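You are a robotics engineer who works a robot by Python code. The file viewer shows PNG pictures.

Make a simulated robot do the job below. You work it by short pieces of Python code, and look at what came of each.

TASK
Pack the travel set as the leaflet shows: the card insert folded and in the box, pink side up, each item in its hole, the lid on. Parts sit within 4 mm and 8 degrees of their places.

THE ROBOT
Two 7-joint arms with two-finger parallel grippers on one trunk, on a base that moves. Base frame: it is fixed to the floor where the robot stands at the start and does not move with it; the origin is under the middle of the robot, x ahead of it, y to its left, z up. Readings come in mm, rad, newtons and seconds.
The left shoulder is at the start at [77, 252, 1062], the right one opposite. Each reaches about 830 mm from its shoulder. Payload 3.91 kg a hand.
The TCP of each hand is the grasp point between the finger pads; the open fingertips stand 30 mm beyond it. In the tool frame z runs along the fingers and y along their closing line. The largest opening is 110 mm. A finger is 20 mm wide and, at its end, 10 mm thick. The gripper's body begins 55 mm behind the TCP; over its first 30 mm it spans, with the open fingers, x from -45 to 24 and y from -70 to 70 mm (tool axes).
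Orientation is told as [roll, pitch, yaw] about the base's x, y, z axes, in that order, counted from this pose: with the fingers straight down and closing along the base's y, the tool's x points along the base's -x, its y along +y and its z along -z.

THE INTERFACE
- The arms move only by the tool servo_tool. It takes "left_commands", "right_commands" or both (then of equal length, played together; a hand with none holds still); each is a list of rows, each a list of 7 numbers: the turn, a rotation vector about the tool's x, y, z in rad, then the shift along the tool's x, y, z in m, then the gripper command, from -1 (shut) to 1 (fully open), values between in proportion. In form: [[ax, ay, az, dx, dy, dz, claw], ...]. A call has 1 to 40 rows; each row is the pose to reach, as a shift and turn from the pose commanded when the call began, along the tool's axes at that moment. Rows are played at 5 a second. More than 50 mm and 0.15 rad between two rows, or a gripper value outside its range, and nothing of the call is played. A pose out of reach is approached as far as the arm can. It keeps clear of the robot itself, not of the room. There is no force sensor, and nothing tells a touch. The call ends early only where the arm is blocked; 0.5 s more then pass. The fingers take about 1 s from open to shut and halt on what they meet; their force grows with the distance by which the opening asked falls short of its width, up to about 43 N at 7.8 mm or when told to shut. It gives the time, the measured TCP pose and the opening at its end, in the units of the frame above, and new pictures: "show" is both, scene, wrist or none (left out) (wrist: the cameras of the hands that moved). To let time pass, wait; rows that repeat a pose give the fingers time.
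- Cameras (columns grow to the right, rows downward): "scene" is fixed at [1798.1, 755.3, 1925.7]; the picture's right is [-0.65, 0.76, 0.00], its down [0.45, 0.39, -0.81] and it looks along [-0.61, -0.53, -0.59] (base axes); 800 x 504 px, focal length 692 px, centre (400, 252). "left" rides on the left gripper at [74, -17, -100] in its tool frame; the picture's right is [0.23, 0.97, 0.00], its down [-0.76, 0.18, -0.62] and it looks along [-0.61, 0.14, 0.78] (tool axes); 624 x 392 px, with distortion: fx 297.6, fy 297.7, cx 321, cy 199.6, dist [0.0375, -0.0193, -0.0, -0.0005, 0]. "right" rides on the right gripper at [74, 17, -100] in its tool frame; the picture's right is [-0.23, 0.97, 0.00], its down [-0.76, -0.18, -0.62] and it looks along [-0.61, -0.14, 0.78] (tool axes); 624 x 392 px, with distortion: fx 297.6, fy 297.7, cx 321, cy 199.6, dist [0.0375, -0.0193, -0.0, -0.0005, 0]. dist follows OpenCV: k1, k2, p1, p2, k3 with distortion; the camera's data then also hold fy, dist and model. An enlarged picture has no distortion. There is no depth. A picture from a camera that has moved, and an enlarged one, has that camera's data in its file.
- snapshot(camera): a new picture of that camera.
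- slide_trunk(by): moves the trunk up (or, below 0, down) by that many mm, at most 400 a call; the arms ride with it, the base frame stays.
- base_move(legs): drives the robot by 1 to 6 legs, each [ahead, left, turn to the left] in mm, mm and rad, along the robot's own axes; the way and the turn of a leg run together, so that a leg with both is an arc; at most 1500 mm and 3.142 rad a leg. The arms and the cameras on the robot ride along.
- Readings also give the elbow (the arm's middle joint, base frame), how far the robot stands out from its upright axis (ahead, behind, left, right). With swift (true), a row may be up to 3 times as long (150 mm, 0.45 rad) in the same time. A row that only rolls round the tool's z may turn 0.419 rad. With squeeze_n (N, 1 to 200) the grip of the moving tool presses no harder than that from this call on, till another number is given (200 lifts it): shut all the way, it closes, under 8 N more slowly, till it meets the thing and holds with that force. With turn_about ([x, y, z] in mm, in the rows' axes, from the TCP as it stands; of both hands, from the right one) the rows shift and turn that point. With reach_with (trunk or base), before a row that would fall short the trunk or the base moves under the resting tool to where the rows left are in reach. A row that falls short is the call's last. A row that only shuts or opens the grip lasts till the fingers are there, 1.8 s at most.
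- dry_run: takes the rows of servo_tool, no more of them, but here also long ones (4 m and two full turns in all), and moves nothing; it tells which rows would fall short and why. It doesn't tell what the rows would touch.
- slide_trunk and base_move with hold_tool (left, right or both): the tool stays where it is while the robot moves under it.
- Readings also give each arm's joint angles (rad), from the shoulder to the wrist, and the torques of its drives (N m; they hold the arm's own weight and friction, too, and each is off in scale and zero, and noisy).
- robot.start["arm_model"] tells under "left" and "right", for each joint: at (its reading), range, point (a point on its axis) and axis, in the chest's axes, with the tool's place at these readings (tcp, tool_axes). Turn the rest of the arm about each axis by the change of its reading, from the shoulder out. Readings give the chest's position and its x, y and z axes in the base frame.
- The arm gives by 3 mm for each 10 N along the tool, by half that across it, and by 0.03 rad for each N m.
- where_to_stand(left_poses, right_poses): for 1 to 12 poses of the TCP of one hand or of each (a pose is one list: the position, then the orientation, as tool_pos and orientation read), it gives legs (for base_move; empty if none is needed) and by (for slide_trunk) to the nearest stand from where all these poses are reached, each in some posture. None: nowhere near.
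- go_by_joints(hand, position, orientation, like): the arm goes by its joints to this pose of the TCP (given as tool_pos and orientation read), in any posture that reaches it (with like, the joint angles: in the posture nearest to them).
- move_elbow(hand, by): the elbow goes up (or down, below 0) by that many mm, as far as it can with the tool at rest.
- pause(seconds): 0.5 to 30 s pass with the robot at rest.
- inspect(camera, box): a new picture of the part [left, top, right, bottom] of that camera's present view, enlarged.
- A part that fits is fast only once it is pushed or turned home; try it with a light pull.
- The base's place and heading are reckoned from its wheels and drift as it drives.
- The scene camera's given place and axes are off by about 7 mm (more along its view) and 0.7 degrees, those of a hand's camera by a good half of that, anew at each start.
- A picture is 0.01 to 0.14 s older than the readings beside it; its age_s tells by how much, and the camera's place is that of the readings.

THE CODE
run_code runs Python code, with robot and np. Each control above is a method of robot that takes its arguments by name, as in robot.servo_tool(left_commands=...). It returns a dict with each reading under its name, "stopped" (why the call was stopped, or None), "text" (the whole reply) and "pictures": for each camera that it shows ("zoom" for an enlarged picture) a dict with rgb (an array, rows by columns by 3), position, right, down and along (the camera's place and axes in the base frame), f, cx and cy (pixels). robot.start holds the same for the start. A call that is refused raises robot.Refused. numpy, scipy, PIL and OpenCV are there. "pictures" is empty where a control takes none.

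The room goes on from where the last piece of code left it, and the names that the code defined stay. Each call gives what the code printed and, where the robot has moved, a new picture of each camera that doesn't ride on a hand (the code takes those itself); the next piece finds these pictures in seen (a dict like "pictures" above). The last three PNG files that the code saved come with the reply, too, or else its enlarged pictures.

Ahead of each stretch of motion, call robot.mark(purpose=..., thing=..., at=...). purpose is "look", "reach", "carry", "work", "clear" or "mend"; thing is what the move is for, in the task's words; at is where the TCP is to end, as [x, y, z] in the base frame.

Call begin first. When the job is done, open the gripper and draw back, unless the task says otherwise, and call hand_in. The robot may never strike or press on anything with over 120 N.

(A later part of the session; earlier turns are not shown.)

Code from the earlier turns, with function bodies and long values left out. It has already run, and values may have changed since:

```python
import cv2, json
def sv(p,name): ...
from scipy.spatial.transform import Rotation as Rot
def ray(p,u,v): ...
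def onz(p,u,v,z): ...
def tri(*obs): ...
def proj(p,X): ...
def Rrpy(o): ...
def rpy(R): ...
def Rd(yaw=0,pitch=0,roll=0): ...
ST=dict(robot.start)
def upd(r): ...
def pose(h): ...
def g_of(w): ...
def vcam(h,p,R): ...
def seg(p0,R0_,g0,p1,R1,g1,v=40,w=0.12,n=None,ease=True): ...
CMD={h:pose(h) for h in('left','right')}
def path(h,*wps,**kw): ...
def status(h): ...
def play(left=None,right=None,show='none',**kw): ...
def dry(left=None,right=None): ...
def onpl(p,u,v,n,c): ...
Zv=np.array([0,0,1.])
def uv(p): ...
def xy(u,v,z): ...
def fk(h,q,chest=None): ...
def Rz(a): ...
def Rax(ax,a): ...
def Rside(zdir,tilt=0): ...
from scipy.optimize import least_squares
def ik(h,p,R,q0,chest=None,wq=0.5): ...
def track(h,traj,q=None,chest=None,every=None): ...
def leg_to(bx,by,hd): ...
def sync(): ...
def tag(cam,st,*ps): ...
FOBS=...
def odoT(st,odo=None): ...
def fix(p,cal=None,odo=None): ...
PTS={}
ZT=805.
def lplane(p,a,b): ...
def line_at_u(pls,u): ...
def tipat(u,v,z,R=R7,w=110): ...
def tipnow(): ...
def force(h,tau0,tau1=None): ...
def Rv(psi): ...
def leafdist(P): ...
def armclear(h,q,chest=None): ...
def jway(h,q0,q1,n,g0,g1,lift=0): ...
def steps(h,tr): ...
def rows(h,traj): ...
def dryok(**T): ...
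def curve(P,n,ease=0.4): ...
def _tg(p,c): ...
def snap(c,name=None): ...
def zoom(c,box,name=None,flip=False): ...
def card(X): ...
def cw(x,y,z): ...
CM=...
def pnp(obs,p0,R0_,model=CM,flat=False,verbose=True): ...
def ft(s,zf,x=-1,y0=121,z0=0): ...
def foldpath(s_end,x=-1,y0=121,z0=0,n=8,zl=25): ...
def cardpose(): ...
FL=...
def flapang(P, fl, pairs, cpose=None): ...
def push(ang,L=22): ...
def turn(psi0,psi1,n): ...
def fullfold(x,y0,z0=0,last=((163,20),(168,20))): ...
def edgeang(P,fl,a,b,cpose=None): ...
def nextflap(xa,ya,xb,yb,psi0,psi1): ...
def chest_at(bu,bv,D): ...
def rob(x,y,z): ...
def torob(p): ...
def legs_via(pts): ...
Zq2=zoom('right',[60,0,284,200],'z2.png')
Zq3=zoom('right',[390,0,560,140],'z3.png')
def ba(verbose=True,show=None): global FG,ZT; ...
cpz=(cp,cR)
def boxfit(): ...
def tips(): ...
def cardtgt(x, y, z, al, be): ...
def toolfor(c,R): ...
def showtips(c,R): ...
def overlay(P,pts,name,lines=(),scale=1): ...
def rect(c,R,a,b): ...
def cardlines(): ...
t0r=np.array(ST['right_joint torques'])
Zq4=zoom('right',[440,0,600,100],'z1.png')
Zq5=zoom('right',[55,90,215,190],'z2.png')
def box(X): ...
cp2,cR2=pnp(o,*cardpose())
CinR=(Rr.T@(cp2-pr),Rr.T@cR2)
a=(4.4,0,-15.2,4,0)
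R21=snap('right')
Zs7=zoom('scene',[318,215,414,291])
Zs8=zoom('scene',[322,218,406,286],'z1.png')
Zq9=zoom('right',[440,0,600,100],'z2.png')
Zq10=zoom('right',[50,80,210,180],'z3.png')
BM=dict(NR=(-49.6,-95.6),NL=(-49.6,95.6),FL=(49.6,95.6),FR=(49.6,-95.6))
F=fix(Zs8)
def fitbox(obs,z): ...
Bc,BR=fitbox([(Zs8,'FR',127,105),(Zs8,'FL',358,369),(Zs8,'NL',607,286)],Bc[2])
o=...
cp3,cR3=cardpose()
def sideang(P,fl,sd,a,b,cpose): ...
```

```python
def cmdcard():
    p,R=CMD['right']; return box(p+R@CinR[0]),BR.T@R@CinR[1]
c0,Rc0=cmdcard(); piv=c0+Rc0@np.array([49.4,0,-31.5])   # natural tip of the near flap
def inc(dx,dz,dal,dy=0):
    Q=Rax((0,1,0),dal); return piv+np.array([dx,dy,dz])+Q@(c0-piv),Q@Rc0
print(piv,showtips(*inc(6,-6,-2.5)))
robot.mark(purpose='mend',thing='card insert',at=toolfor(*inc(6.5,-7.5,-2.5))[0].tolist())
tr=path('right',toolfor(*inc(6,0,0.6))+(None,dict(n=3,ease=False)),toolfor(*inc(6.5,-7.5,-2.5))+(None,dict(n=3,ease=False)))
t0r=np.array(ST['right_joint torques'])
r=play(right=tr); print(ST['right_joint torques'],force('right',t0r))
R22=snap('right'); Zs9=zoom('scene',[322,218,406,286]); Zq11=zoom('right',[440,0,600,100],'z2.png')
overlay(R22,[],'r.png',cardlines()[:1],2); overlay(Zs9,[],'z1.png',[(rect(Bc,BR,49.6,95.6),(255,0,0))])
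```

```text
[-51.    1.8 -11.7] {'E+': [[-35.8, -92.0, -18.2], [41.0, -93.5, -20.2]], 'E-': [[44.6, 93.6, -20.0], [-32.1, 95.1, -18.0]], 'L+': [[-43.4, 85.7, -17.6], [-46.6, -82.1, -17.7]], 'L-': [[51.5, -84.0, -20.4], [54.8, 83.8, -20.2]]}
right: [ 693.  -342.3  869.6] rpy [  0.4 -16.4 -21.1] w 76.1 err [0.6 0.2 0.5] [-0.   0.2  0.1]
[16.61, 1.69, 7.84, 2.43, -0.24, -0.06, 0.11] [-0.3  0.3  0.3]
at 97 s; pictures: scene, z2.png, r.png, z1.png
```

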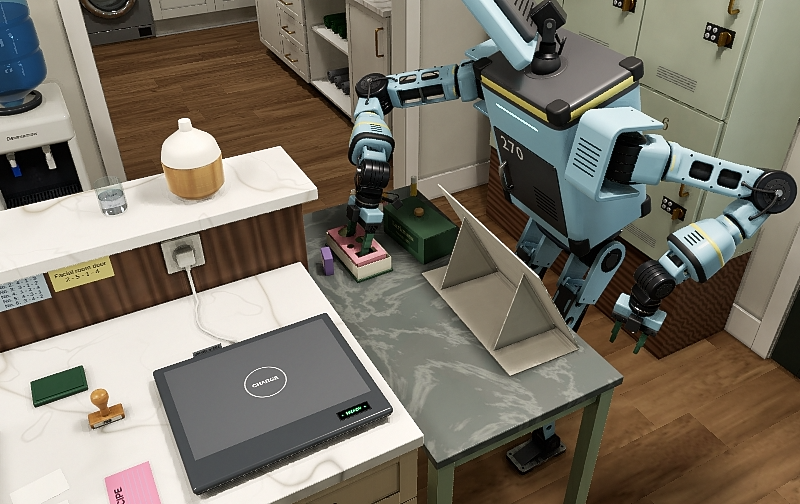

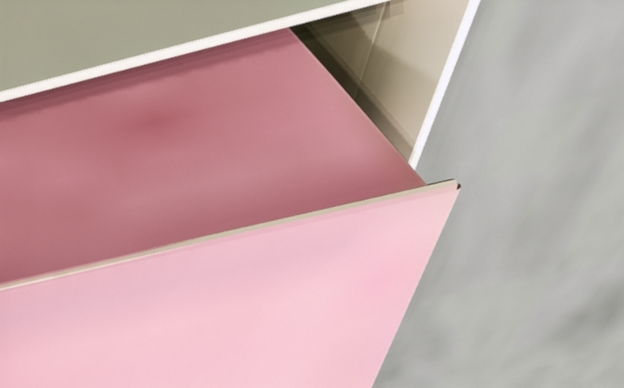

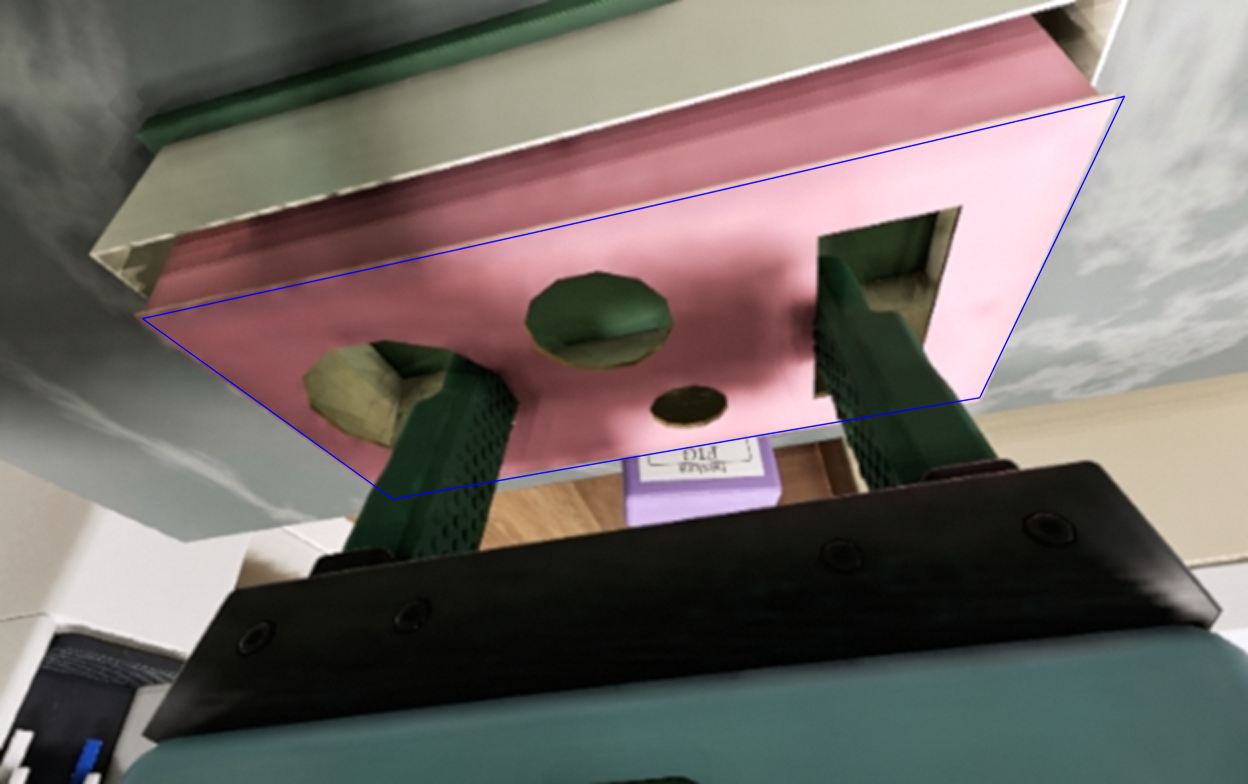

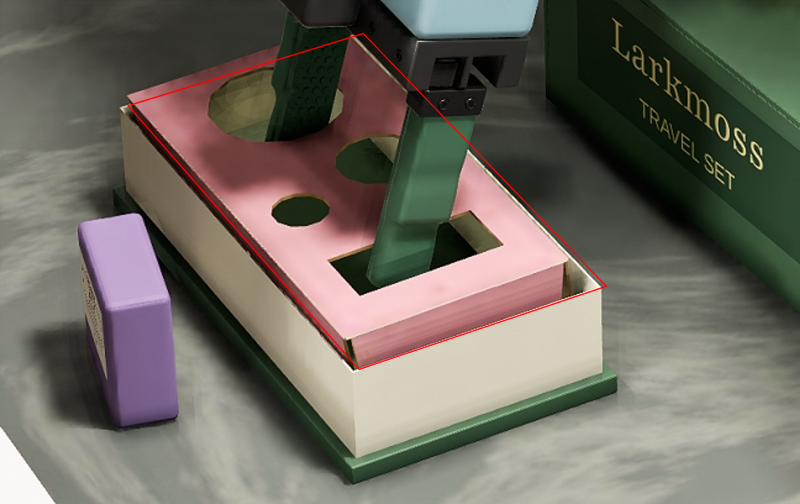

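```python
Bc,BR=fitbox([(Zs9,'FR',121,107),(Zs9,'FL',354,371),(Zs9,'NL',601,288)],Bc[2])
cp3,cR3=cardpose(); print('by arm',box(cp3),np.degrees(Rot.from_matrix(BR.T@cR3@Rz(180)).as_rotvec()))
o=[(Zs9,'p3',126,96),(Zs9,'p2',346,338),(Zs9,'p1',569,260),(Zs9,'r1',503,243),(Zs9,'r4',470,210),(Zs9,'r2',360,295),(Zs9,'r3',328,259),(Zs9,'small',300,210),
   (Zq11,'p1',459,187),(R22,'r1',481,103),(R22,'r4',409,118),(R22,'mid',299.5,159.5),(R22,'small',344.5,203),(R22,'p4',68,158)]
cp4,cR4=pnp(o,cp3,cR3); print('by pictures',box(cp4),np.degrees(Rot.from_matrix(BR.T@cR4@Rz(180)).as_rotvec()),'cmd',cmdcard()[0])
```

```text
box [769.  -76.5 845.4] 0.77 res [[0.0, -0.4], [-0.2, 0.1], [0.2, 0.3]]
by arm [ 3.9  1.1 11.5] [-0.   1.7 -1.1]
res [1.8, -0.4, -0.6, -0.1, -0.5, -1.2, -0.1, 0.3, -0.1, -0.4, 0.0, 0.1, 0.0, 0.2, 1.0, -0.5, -0.9, -0.0, -0.4, -0.4, 0.3, -0.3, 0.6, 1.0, -0.0, -0.8, 1.2, 0.3]
by pictures [ 4.  -0.6 10.6] [ 0.7  2.1 -0.5] cmd [ 3.4  0.7 11. ]
at 97 s; pictures: none, as the robot has not moved
```

```python
c0,Rc0=cmdcard(); Q=Rot.from_rotvec(np.radians([-0.5,-2.0,0.6])).as_matrix()
A1=toolfor(c0+[-3.8,0.3,-6],Q@Rc0); A2=toolfor(c0+[-3.8,0.3,-19.2],Q@Rc0)
robot.mark(purpose='carry',thing='card insert',at=A2[0].tolist())
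t0r=np.array(ST['right_joint torques'])
r=play(right=path('right',A1+(None,dict(n=3,ease=False)),A2+(None,dict(n=4)))); print(ST['right_joint torques'],force('right',t0r))
R23=snap('right'); Zs10=zoom('scene',[322,218,406,286],'z1.png')
overlay(R23,[],'r.png',[],2)
```

```text
right: [ 689.3 -340.9  852.5] rpy [ -0.5 -18.5 -20.2] w 76.1 err [ 0.8 -0.2  2.8] [-0.4  0.3  0.2]
[14.53, 2.04, 7.04, 2.63, -0.16, 0.28, 0.13] [-1.2 -1.7  4.4]
at 98 s; pictures: scene, z1.png, r.png
```

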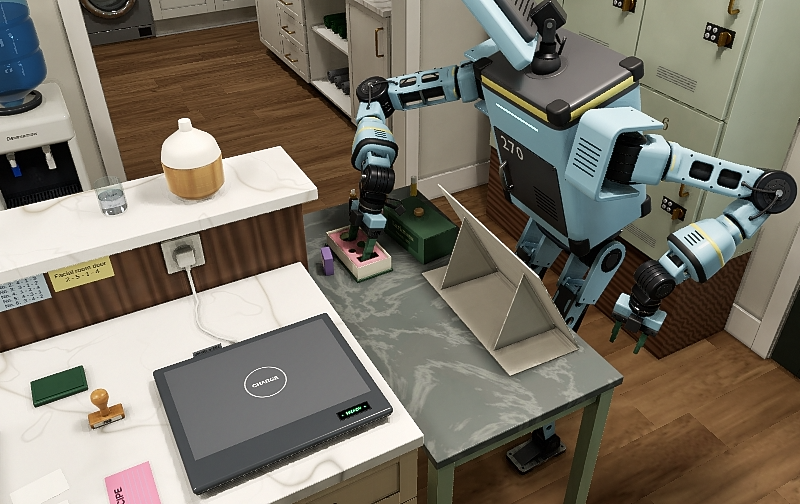

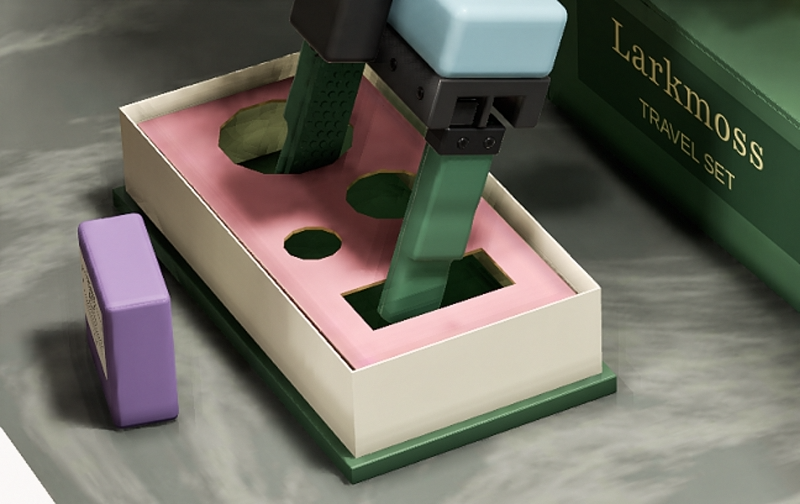

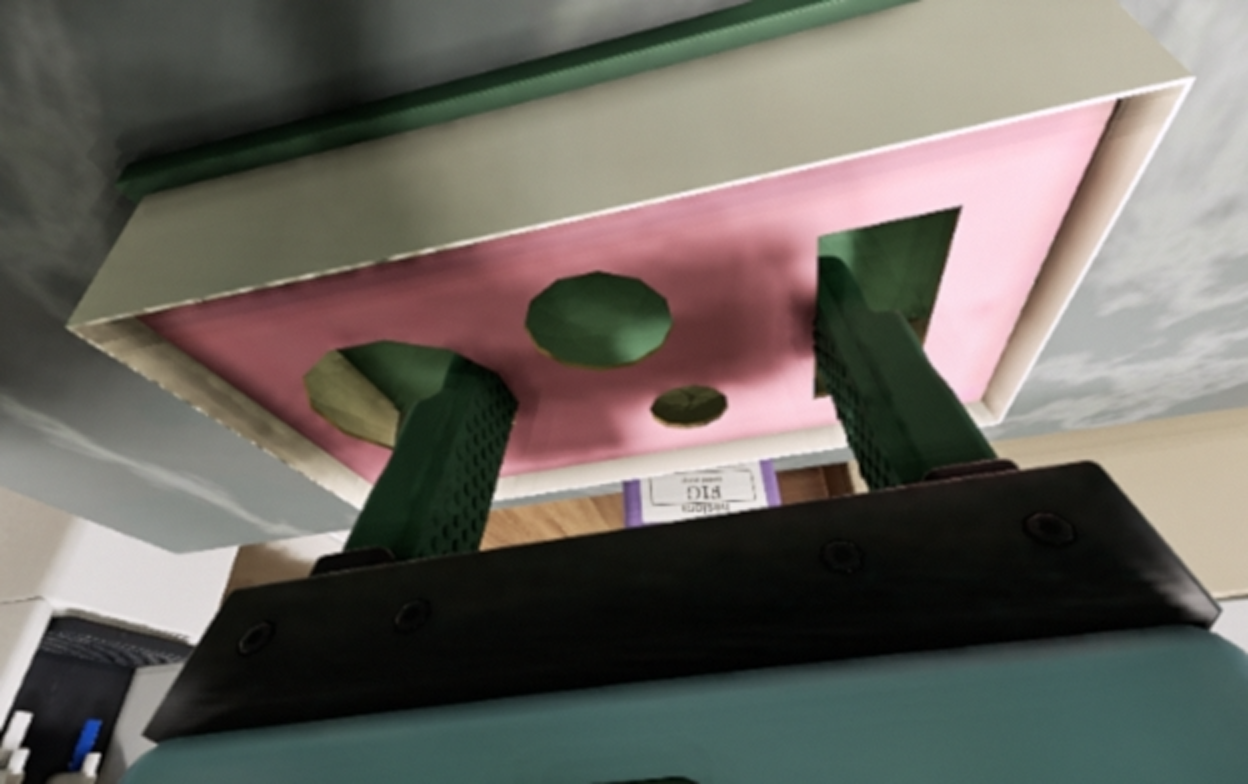

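```python
p,R=CMD['right']
robot.mark(purpose='clear',thing='card insert',at=(p-45*R[:,2]).tolist())
r=play(right=path('right',(None,None,g_of(87)),n=1))
tr=path('right',(p-28*R[:,2],R,None,dict(n=3,ease=False)),(xy(735,-105,950),Rv(0),g_of(84),dict(n=4,ease=False)))
r=play(right=tr)
R24=snap('right','r.png'); Zs11=zoom('scene',[322,218,406,286],'z1.png')
```

```text
right: [ 687.9 -341.1  851.4] rpy [ -0.1 -18.8 -20.4] w 86.7 err [-0.6 -0.4  1.7] [-0.1 -0.2  0.1]
right: [ 648.3 -361.7  950.2] rpy [  0.2  -0.1 -20.9] w 84.2 err [-0.3 -0.3  0.2] [ 0.1 -0.1  0.1]
at 101 s; pictures: scene, r.png, z1.png
```

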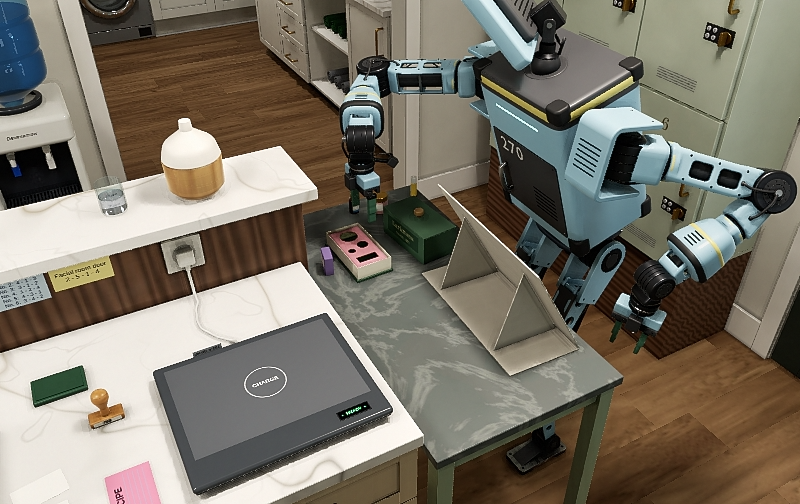

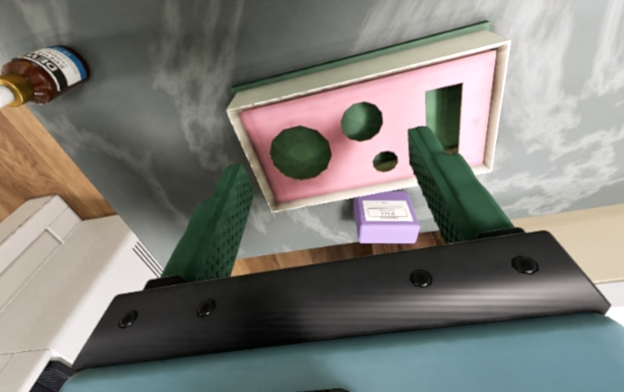

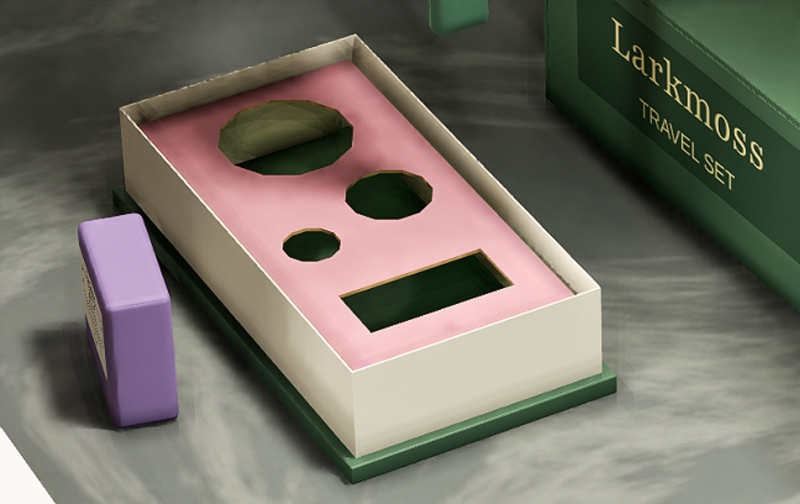

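```python
Zh1=zoom('right',[215,15,525,225],'z1.png'); Zh2=zoom('right',[340,175,440,255],'z2.png')
from scipy import ndimage as ndi
def rectify(P,c,R,z,ax=60,ay=110,res=0.2):
    xs=np.arange(-ax,ax,res); ys=np.arange(-ay,ay,res); Y,X=np.meshgrid(ys,xs)
    W=c[None,:]+X.reshape(-1,1)*R[:,0]+Y.reshape(-1,1)*R[:,1]; W[:,2]=z
    px=proj(fix(P),W).astype(np.float32); im=cv2.remap(P['rgb'],px[:,0].reshape(X.shape),px[:,1].reshape(X.shape),cv2.INTER_LINEAR)
    return im,X,Y
def holes(P,z,c=None,R=None):
    c=Bc if c is None else c; R=BR if R is None else R
    im,X,Y=rectify(P,c,R,z); f=im.astype(float); pink=(f[...,0]>f[...,1]*1.1)&(f[...,2]>f[...,1]*0.9)&(f[...,0]>70)
    lab,n=ndi.label(ndi.binary_opening(~pink,iterations=2)); out={}
    for nm,(x,y) in dict(big=(0,-55.3),mid=(-16,-2.2),small=(22.4,11.6),rect=(-15,57.5)).items():
        l=lab[np.argmin(abs(X[:,0]-x)),np.argmin(abs(Y[0]-y))]
        if l==0: continue
        m=ndi.binary_fill_holes(lab==l); out[nm]=(round(X[m].mean(),2),round(Y[m].mean(),2),round(2*np.sqrt(m.sum()*0.04/np.pi),1),round(np.ptp(X[m]),1),round(np.ptp(Y[m]),1))
    return {k:tuple(float(a) for a in v) for k,v in out.items()}
for z in(837,838.5,840):
    print(z,holes(Zh1,z)); print('   ',holes(Zs11,z))
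```

```text
837 {'big': (2.79, -55.57, 51.0, 50.4, 50.8), 'mid': (-13.4, -1.96, 32.1, 31.8, 32.0), 'small': (26.09, 12.28, 20.7, 20.4, 20.4), 'rect': (-0.29, -0.1, 183.1, 119.8, 219.8)}
    {'big': (-0.03, -58.57, 51.3, 50.4, 51.2), 'mid': (-16.2, -5.57, 32.5, 31.8, 32.6), 'small': (22.95, 8.78, 21.2, 20.6, 21.2), 'rect': (-0.24, 54.79, 43.9, 58.2, 26.2)}
838.5 {'big': (1.97, -55.26, 50.7, 50.0, 50.2), 'mid': (-14.11, -2.01, 31.9, 31.6, 31.6), 'small': (25.11, 12.11, 20.5, 20.2, 20.2), 'rect': (-0.4, -0.1, 182.9, 119.8, 219.8)}
    {'big': (0.89, -56.57, 51.2, 50.4, 51.2), 'mid': (-15.25, -3.63, 32.4, 31.8, 32.4), 'small': (23.86, 10.7, 21.1, 20.8, 21.0), 'rect': (0.71, 56.66, 43.8, 58.0, 26.2)}
840 {'big': (1.15, -54.95, 50.3, 49.6, 50.0), 'mid': (-14.8, -2.08, 31.7, 31.4, 31.4), 'small': (24.14, 11.95, 20.4, 20.2, 20.2), 'rect': (-0.52, -0.11, 182.7, 119.8, 219.8)}
    {'big': (1.82, -54.56, 51.1, 50.2, 51.2), 'mid': (-14.31, -1.69, 32.4, 31.6, 32.4), 'small': (24.74, 12.62, 21.1, 20.6, 21.0), 'rect': (1.62, 58.5, 43.7, 58.2, 26.2)}
at 101 s; pictures: z1.png, z2.png
```

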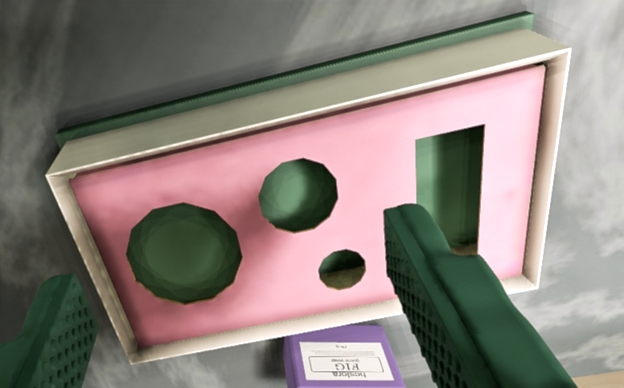

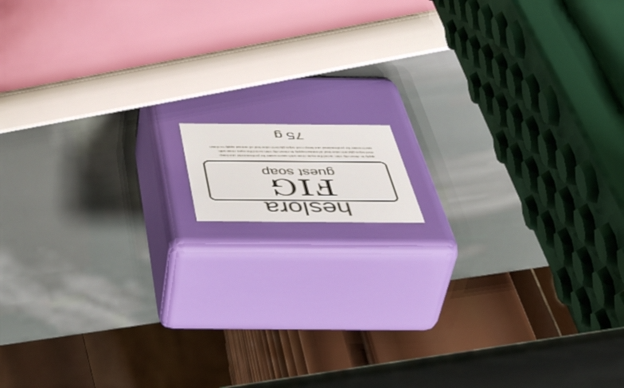

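```python
ZD=839.6
def bw(x,y,z): p=Bc+BR@np.array([x,y,0.]); p[2]=z; return p
HOLE=dict(big=bw(1.45,-55.05,ZD),mid=bw(-14.6,-2.1,ZD),small=bw(24.45,12.05,ZD),rect=bw(1.4,58,ZD))
print({k:uv(v) for k,v in HOLE.items()},uv(PTS['jar']))
robot.mark(purpose='reach',thing='jar',at=xy(602,-264,871).tolist())
P=curve([CMD['right'][0],xy(665,-200,955),xy(604,-263,930)],7)
r=play(right=[(p,Rv(0),g_of(72)) for p in P])
R25=snap('right','r.png'); Zj1=zoom('right',[240,60,420,200],'z1.png'); Zs12=zoom('scene',[335,170,431,230],'z2.png')
```

```text
{'big': array([ 771.2, -131.5,  839.6]), 'mid': array([754.4, -78.8, 839.6]), 'small': array([793.3, -64.1, 839.6]), 'rect': array([769.6, -18.5, 839.6])} [ 602.5 -264.7  854.5]
right: [ 467.8 -463.1  930.2] rpy [ -0.1  -0.2 -20.9] w 71.8 err [-1.8 -1.1  0.2] [-0.2 -0.1  0.1]
at 103 s; pictures: scene, r.png, z1.png, z2.png
```

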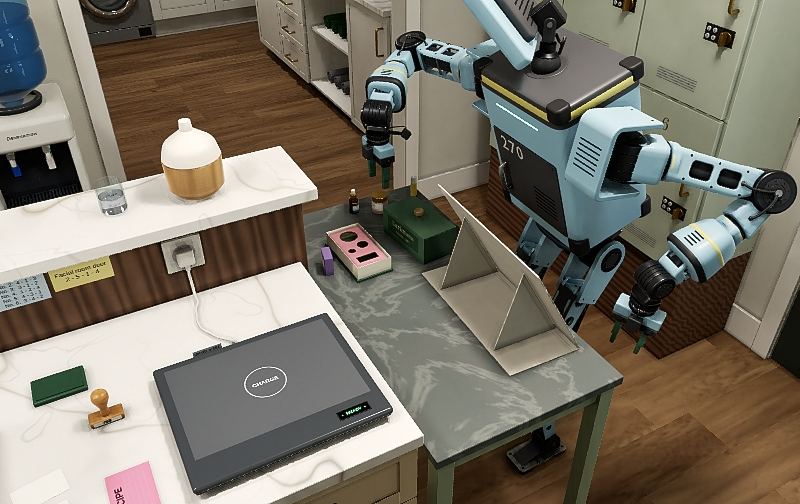

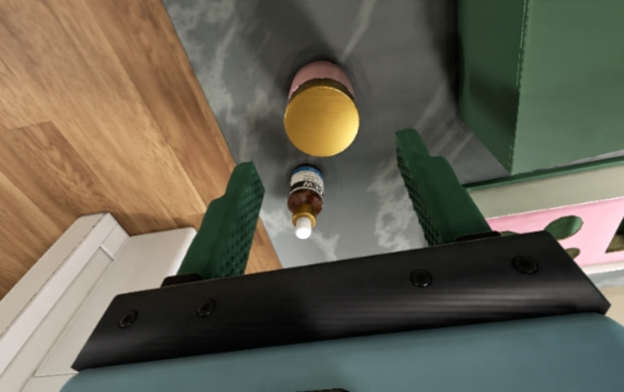

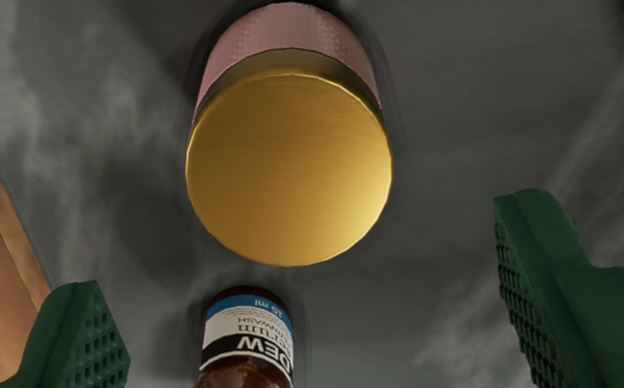

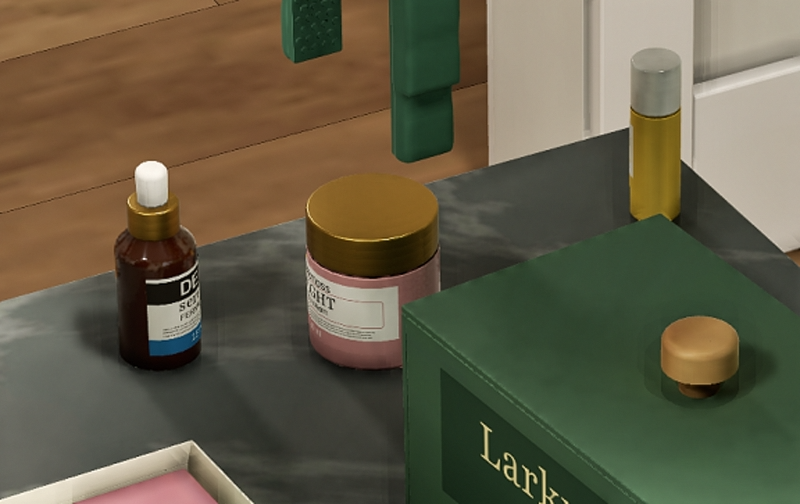

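```python
def fitcircle(obs,c0,r0,zfix=None):
    obs=[(fix(P),pts) for P,pts in obs]
    def f(x):
        r=[]
        for q,pts in obs:
            for u,v in pts: r.append(np.linalg.norm((onz(q,u,v,x[2])-x[:3])[:2])-x[3])
        if zfix is not None: r.append((x[2]-zfix)*10)
        return np.array(r)
    s=least_squares(f,np.r_[c0,r0]); print('circle',uv(s.x[:3]),'dia',round(2*s.x[3],1),'res',s.fun.round(1).tolist()); return s.x[:3],s.x[3]
Jc,Jr=fitcircle([(Zj1,[(186,165),(196,213),(228,248),(290,266),(350,248),(384,209),(393,170),(290,69),(225,90),(360,96)]),(Zs12,[(305,209),(372,174),(439,209),(372,243),(325,184),(420,184)])],PTS['jar'],24)
print('bottom near edge',uv(onz(fix(Zj1),290,2,ZT+2)),'scene bottom',uv(onz(fix(Zs12),365,369,ZT+1)))
pr,Rr=pose('right')
FOBS+=[(Zs12,342,55,3,pr,Rr,2,1,-1),(Zs12,296,63,3,pr,Rr,2,-1,-1)] if False else []
print([proj(fix(Zs12),pr+Rr@np.array([x,-36.5,29.5]))[0].round().tolist() for x in(10,-10)])
print('bottle',tri((fix(R25),303.5,234),(fix(Zs12),151,166),(fix(Zq2),179,54)))
```

```text
circle [ 601.9 -264.3  855.2] dia 47.9 res [-0.7, -0.7, -0.9, -1.0, -0.4, 0.0, 0.2, 0.8, 0.4, 0.7, 1.4, 0.5, -1.1, 0.0, 1.6, -0.7]
bottom near edge [ 577.9 -258.   801.1] scene bottom [ 615.9 -248.3  800.1]
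[[347.0, 47.0], [298.0, 61.0]]
bottle (array([ 524.6, -516.7,  877.1]), [1.0, 1.5, 0.8])
at 103 s; pictures: none, as the robot has not moved
```

```python
robot.mark(purpose='reach',thing='jar',at=xy(602,-264,870.5).tolist())
r=play(right=path('right',(xy(602.3,-263.8,870.5),Rv(0),g_of(62)),n=4))
r=play(right=path('right',(None,None,-1),n=1),squeeze_n=20); Jtcp=pose('right')[0]
Zj2=zoom('right',[230,60,430,250],'z1.png'); Zs13=zoom('scene',[345,170,417,225],'z2.png')
```

```text
right: [ 466.6 -462.9  871.2] rpy [ -0.1   0.  -20.7] w 62.3 err [-1.2 -0.8  0.7] [-0.1  0.   0.3]
right: [ 466.4 -462.8  871.3] rpy [ -0.1   0.  -20.7] w 46.9 err [-1.4 -0.7  0.8] [-0.1  0.   0.3]
at 106 s; pictures: scene, z1.png, z2.png
```

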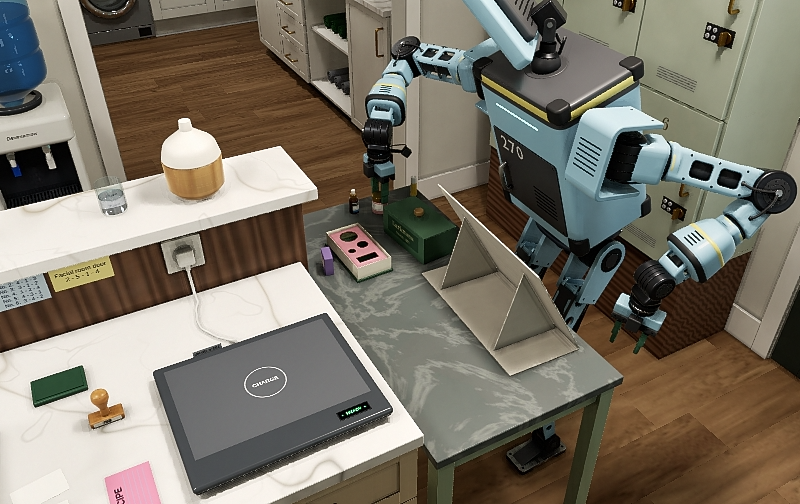

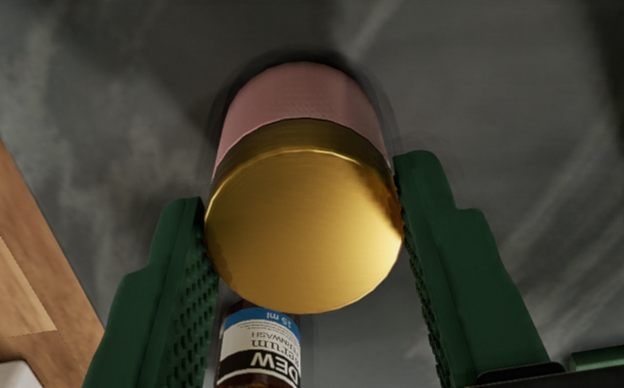

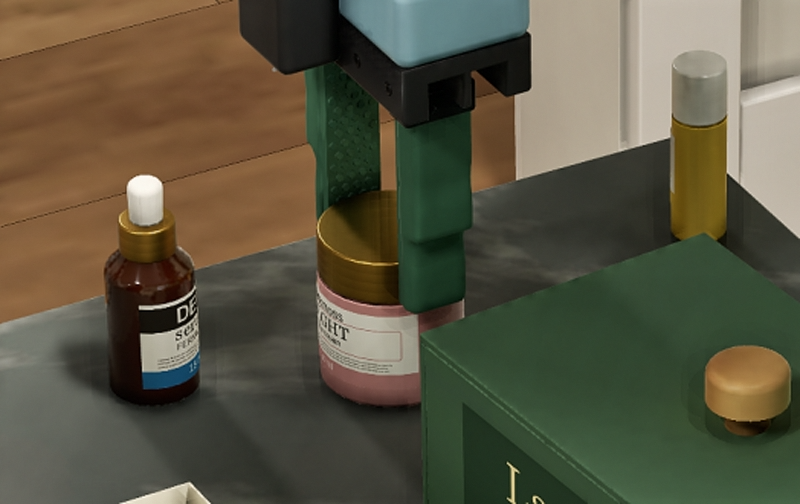

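```python
pr,Rr=pose('right')
c,rr=fitcircle([(Zj2,[(205,232),(217,273),(250,303),(305,314),(360,297),(392,268),(403,232),(305,149),(245,167),(365,168)])],Jc,24,zfix=854.3)
Jin=Rr.T@(c-pr); print('jar in tool',Jin)
tgt=HOLE['big']-Rv(0)@np.array([Jin[0],0,0]); tgt[2]=870.5+(844.5-ZT)
robot.mark(purpose='carry',thing='jar',at=(tgt-[0,0,39]).tolist())
P=curve([CMD['right'][0],xy(606,-261,925),xy(690,-200,965),tgt+xy(-6,-5,28),tgt],12)
r=play(right=[(p,Rv(0),-1) for p in P])
Zj3=zoom('right',[230,60,430,250],'z1.png'); Zs14=zoom('scene',[322,200,394,256],'z2.png')
```

```text
circle [ 603.6 -264.   854.3] dia 47.7 res [-0.1, 0.0, 0.4, -0.1, -0.5, 0.1, 0.3, 0.2, -0.2, -0.1, 0.0]
jar in tool [-2.3  0.9 17. ]
right: [ 670.4 -399.   915.4] rpy [ -0.1   0.1 -21.2] w 0.0 err [-0.3 -0.7 -0.5] [-0.1  0.1 -0.2]
at 108 s; pictures: scene, z1.png, z2.png
```

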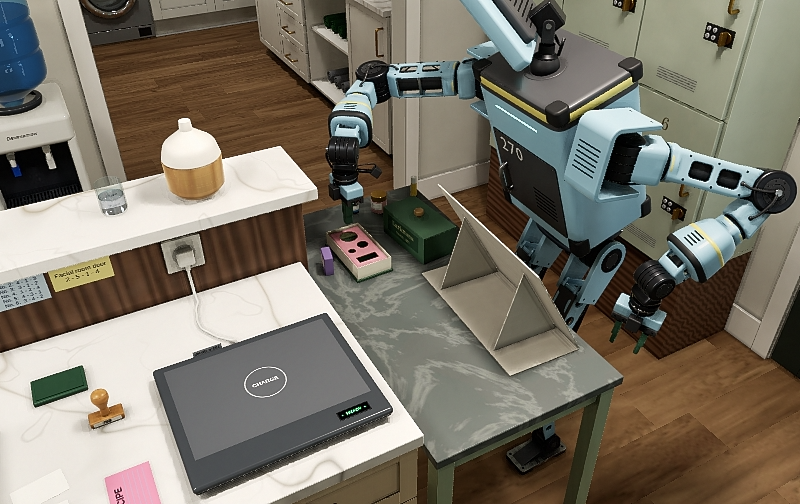

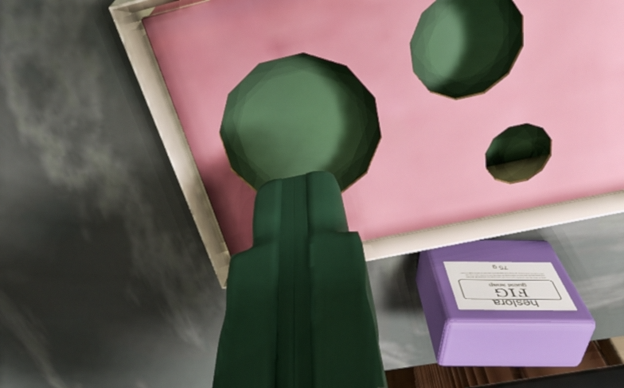

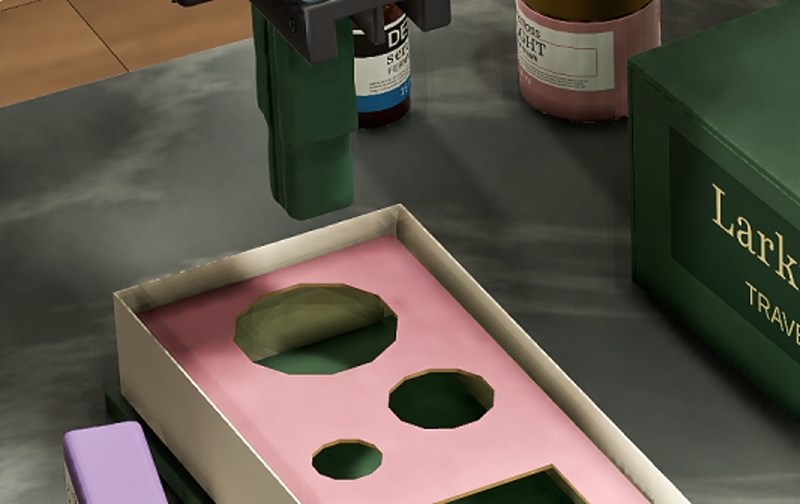

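```python
Zs15=zoom('scene',[345,170,417,225],'z2.png')
print(r['text'])
print([uv(p).round().tolist() for p in P])
```

```text
t: 108.4
left_tool_pos: [480.5, 349.9, 761.9]
left_orientation: [-0.137, 0.0, 0.128]
left_width: 50.0
left_joint angles: [-1.1, 0.543, 0.349, 2.374, -2.508, 0.915, -2.485]
left_joint torques: [-6.22, 2.1, 2.48, 5.82, 0.09, -0.13, 0.09]
left_elbow: [265.4, 504.6, 1136.5]
right_tool_pos: [670.4, -399.0, 915.4]
right_orientation: [-0.002, 0.001, -0.37]
right_width: 0.0
right_joint angles: [1.766, 0.789, -1.693, 1.723, 1.449, -1.377, 0.922]
right_joint torques: [16.91, 1.5, 8.02, 1.75, 0.04, 0.05, 0.1]
right_elbow: [399.2, -532.6, 1171.2]
right joints allow a turn about the tool's z of: [2.094, -3.84]
trunk travel left (down, up): [-463.0, 51.0]
robot x, y, heading: [309.5, 12.5, -0.403]
stands out: [544.0, 308.0, 504.0, 538.0]
chest position: [331.6, 4.5, 1213.1]
chest axes: [[0.8727, -0.3699, -0.3187], [0.3903, 0.9207, 0.0001], [0.2934, -0.1244, 0.9479]]
[[602.0, -264.0, 889.0], [603.0, -263.0, 910.0], [609.0, -259.0, 931.0], [623.0, -249.0, 946.0], [645.0, -234.0, 957.0], [672.0, -214.0, 963.0], [700.0, -192.0, 966.0], [726.0, -170.0, 967.0], [746.0, -152.0, 962.0], [759.0, -140.0, 950.0], [766.0, -134.0, 933.0], [769.0, -132.0, 916.0]]
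at 108 s; pictures: z2.png
```

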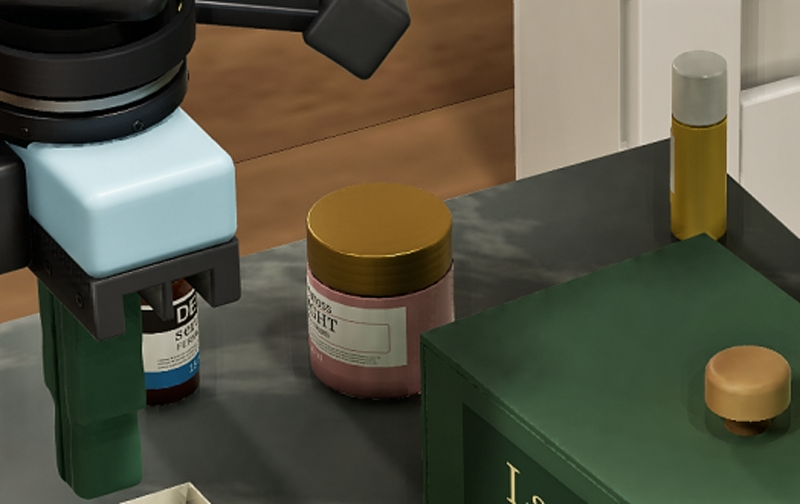

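```python
g0=g_of(62); print(repr(g0+(-1-g0)*(0.6*1.0+0.4*(3*1.0-2*1.0**3)))); g0=g_of(91); print(repr(g0+(-1-g0)*1.0))
Jc2,_=fitcircle([(Zs15,[(307,219),(381,182),(454,219),(381,257),(328,193),(433,193)])],Jc,24,zfix=853.5)
Jc1,_=fitcircle([(Zs12,[(305,209),(372,174),(439,209),(372,243),(325,184),(420,184)])],Jc,24,zfix=853.5)
for psi in(90,-90):
    print(psi,dryok(right=path('right',(xy(602,-270,935),Rv(psi)),(xy(602,-270,860),Rv(psi)),(xy(602,-270,950),Rv(psi)),(xy(771,-131,930),Rv(psi)),(xy(771,-131,868),Rv(psi)),v=100,w=0.4)))
```

```text
-1.0
-1.0
circle [ 601.5 -273.1  853.5] dia 48.2 res [-0.1, -0.1, 0.2, -0.1, 0.3, -0.2, 0.0]
circle [ 601.7 -267.7  853.5] dia 48.4 res [-0.2, -0.0, 0.1, 0.0, 0.2, -0.1, 0.0]
90 (True, 'every row is in reach')
-90 (True, 'every row is in reach')
at 108 s; pictures: scene
```

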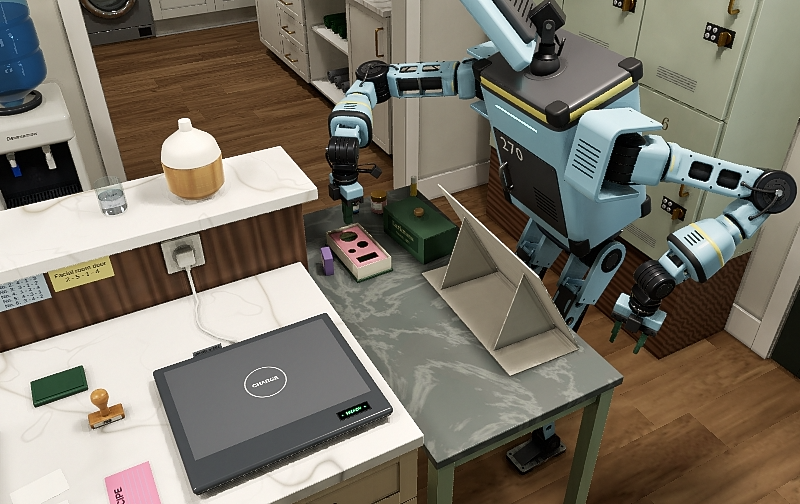

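```python
robot.mark(purpose='mend',thing='jar',at=xy(602.3,-269.7,858).tolist())
n=12; P=curve([CMD['right'][0],xy(740,-160,945),xy(650,-240,950),xy(603,-269,915)],n)
tr=[(P[i],Rv(90*(i+1)/n),-1+(g_of(64)+1)*min(1,(i+1)/7)) for i in range(n)]
r=play(right=tr)
Zj4=zoom('right',[220,50,420,230],'z1.png')
```

```text
right: [ 466.1 -469.3  915.8] rpy [-0.2  0.2 69.1] w 64.1 err [-0.4 -2.1  0.8] [-0.2 -0.1  0.1]
at 111 s; pictures: scene, z1.png
```

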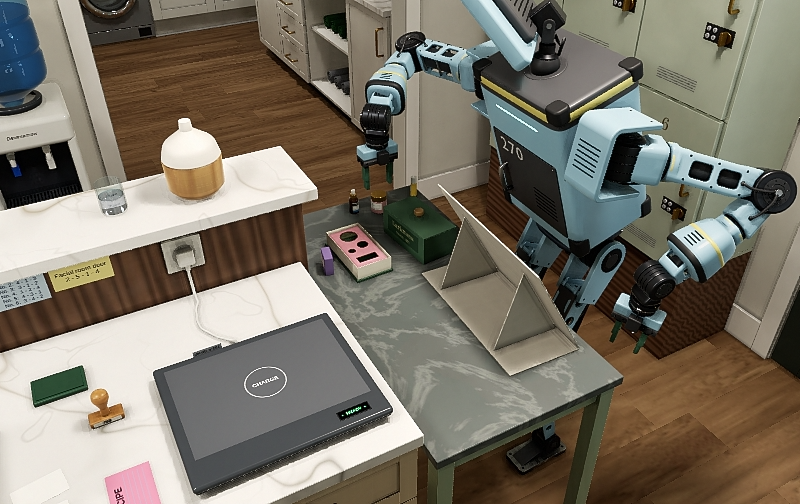

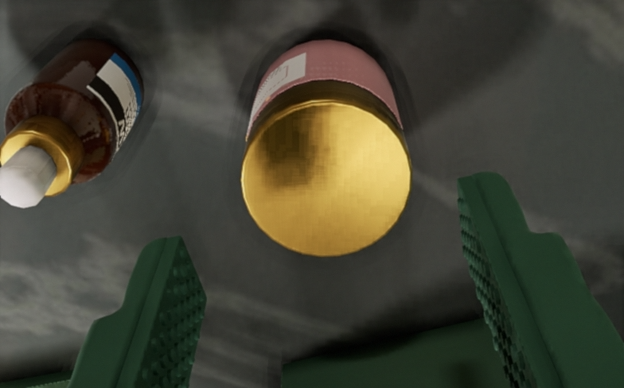

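```python
c,rr=fitcircle([(Zj4,[(241,178),(251,216),(280,245),(328,256),(374,243),(402,213),(411,178),(327,99),(270,119),(385,120)])],Jc,24,zfix=854.3)
pr,Rr=pose('right'); d=c-pr; print(uv(d))
tg=CMD['right'][0]+[d[0],d[1],0]; tg[2]=858
robot.mark(purpose='reach',thing='jar',at=tg.tolist())
r=play(right=path('right',(tg,None,g_of(60)),n=4))
r=play(right=path('right',(None,None,-1),n=1),squeeze_n=30); Jz=pose('right')[0][2]; Jzc=tg[2]
Zj5=zoom('right',[220,60,420,260],'z1.png')
robot.mark(purpose='carry',thing='jar',at=[HOLE['big'][0],HOLE['big'][1],870])
r=play(right=path('right',(tg+[0,0,10],None,-1),n=3))
Zj6=zoom('right',[220,60,420,260],'z2.png'); Zs16=zoom('scene',[345,170,417,225],'z3.png')
```

```text
circle [ 602.4 -270.7  854.3] dia 47.9 res [-0.1, -0.0, 0.1, -0.1, 0.2, -0.0, -0.1, 0.1, 0.0, 0.1, 0.0]
[ -0.9   0.4 -61.5]
right: [ 463.3 -465.9  859.1] rpy [-0.1  0.2 69. ] w 60.1 err [-2.6  0.6  1.1] [-0.2 -0.  -0. ]
right: [ 463.2 -466.   859.2] rpy [-0.1  0.2 69. ] w 47.0 err [-2.7  0.5  1.2] [-0.2 -0.  -0. ]
right: [ 465.2 -466.8  871.6] rpy [-0.1  0.2 69. ] w 47.0 err [-0.7 -0.3  3.6] [-0.2 -0.  -0. ]
at 114 s; pictures: scene, z1.png, z2.png, z3.png
```

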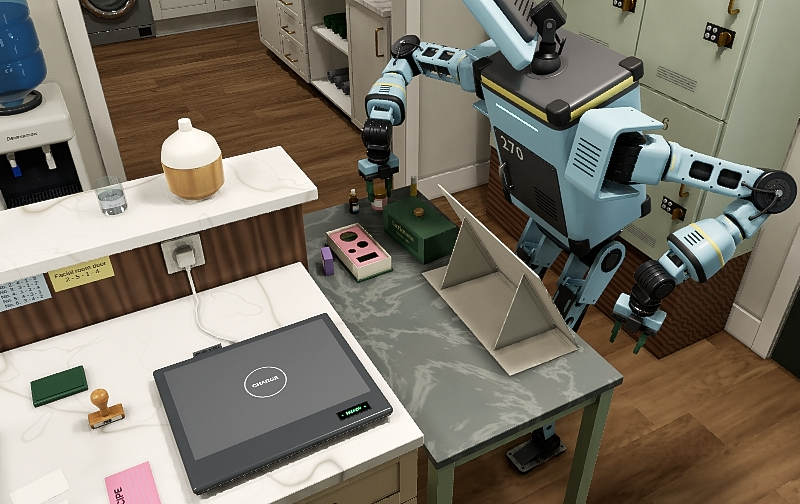

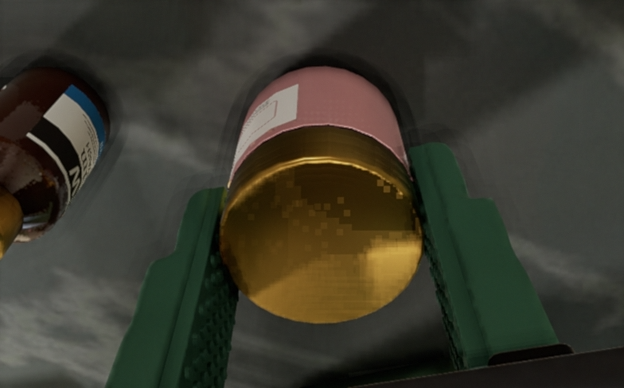

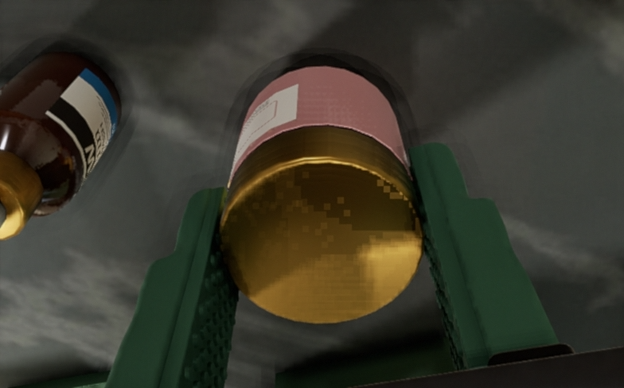

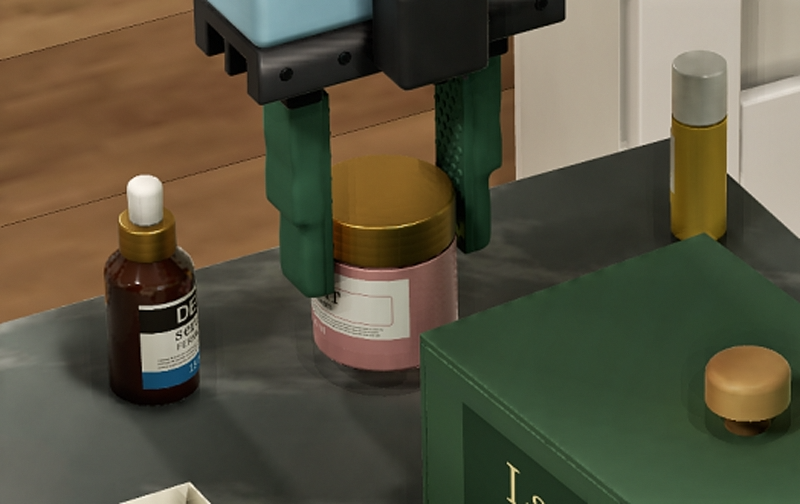

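```python
pr,Rr=pose('right')
c,rr=fitcircle([(Zj6,[(220,240),(232,281),(263,311),(320,323),(376,308),(410,277),(423,237),(320,157),(255,178),(385,177)])],Jc,24,zfix=pr[2]-4.8)
Jin=Rr.T@(c-pr); print('jar in tool',Jin)
tgt=HOLE['big']-Rv(90)@np.array([Jin[0],0,0]); tgt[2]=858+(844.5-ZT)
robot.mark(purpose='carry',thing='jar',at=(tgt-[0,0,33]).tolist())
P=curve([CMD['right'][0],xy(606,-267,925),xy(690,-200,960),tgt+xy(-7,-6,35),tgt],13)
r=play(right=[(p,Rv(90),-1) for p in P])
Zj7=zoom('right',[220,60,420,260],'z1.png'); Zs17=zoom('scene',[322,200,394,256],'z2.png'); R26=snap('right','r.png')
```

```text
circle [ 602.2 -270.2  866.8] dia 47.0 res [-0.3, -0.1, 0.6, 0.0, -0.3, -0.2, 0.3, 0.2, -0.1, -0.1, 0.0]
jar in tool [ 1.1 -0.6  4.8]
right: [ 673.2 -396.9  905.2] rpy [-0.1  0.2 69. ] w 47.0 err [-0.   1.2  1.8] [-0.2 -0.  -0. ]
at 117 s; pictures: scene, z1.png, z2.png, r.png
```

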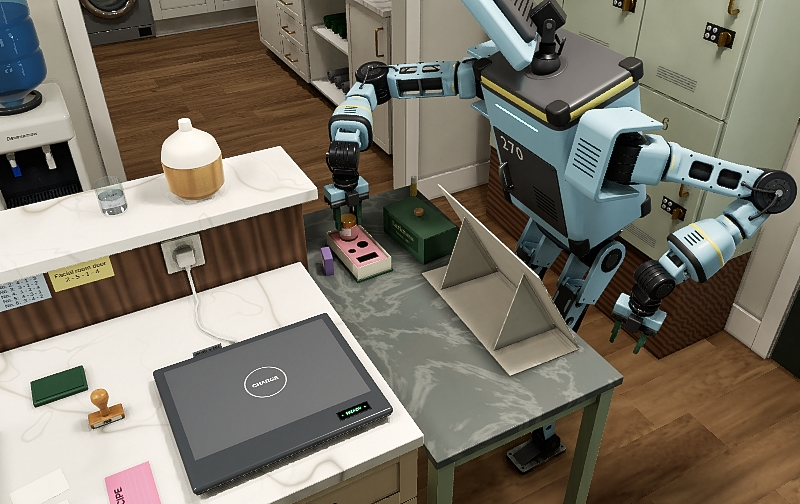

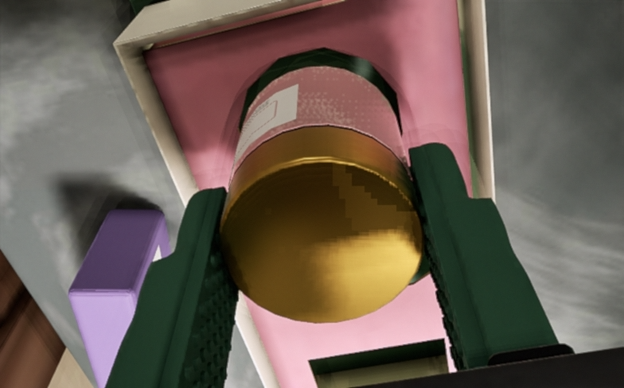

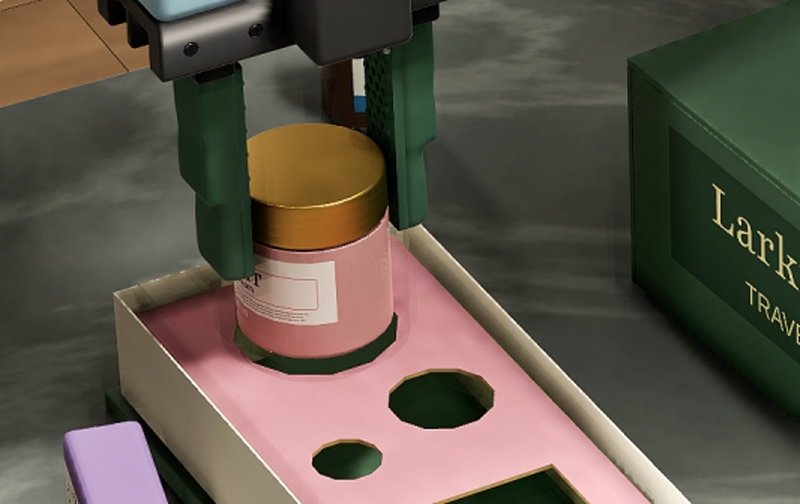

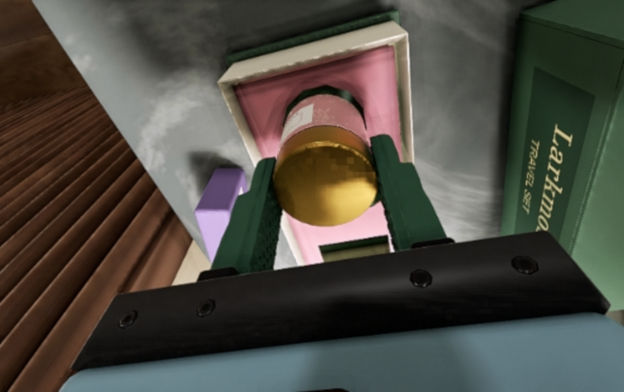

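```python
def fitc(P,pts,z,r):
    q=fix(P); W=np.array([onz(q,u,v,z) for u,v in pts])
    s=least_squares(lambda x:np.linalg.norm(W[:,:2]-x,axis=1)-r,pose('right')[0][:2]); return np.r_[s.x,z],s.fun.round(1).tolist()
pr,Rr=pose('right')
h,e1=fitc(Zj7,[(246,92),(278,58),(324,48),(371,62),(398,97)],ZD,26.1)
j,e2=fitc(Zj7,[(258,97),(285,73),(322,67),(360,75),(388,103)],pr[2]-59.9+2,23.9)
print(uv(h),e1,uv(j),e2,'offset',uv(h-j),'hole model',uv(HOLE['big']),'cap',uv(pr+Rr@Jin))
```

```text
[ 770.7 -132.1  839.6] [-0.1, 0.2, -0.2, 0.2, -0.2] [ 770.9 -131.5  847.3] [-0.3, 0.4, -0.2, 0.2, -0.3] offset [-0.3 -0.5 -7.7] hole model [ 771.2 -131.5  839.6] cap [ 771.4 -130.4  900.4]
at 117 s; pictures: none, as the robot has not moved
```

```python
t0r=np.array(ST['right_joint torques'])
tg=CMD['right'][0]+xy(-0.2,-0.5,0); tg[2]=869.3
r=play(right=path('right',(tg,None,-1),n=6)); print(force('right',t0r))
Zj8=zoom('right',[220,60,420,260],'z1.png'); Zs18=zoom('scene',[322,200,394,256],'z2.png')
```

```text
right: [ 672.7 -399.5  870.8] rpy [-0.1  0.3 69. ] w 47.0 err [-0.2 -1.   1.5] [-0.3 -0.  -0. ]
[ 0.5 -0.6  0.5]
at 119 s; pictures: scene, z1.png, z2.png
```

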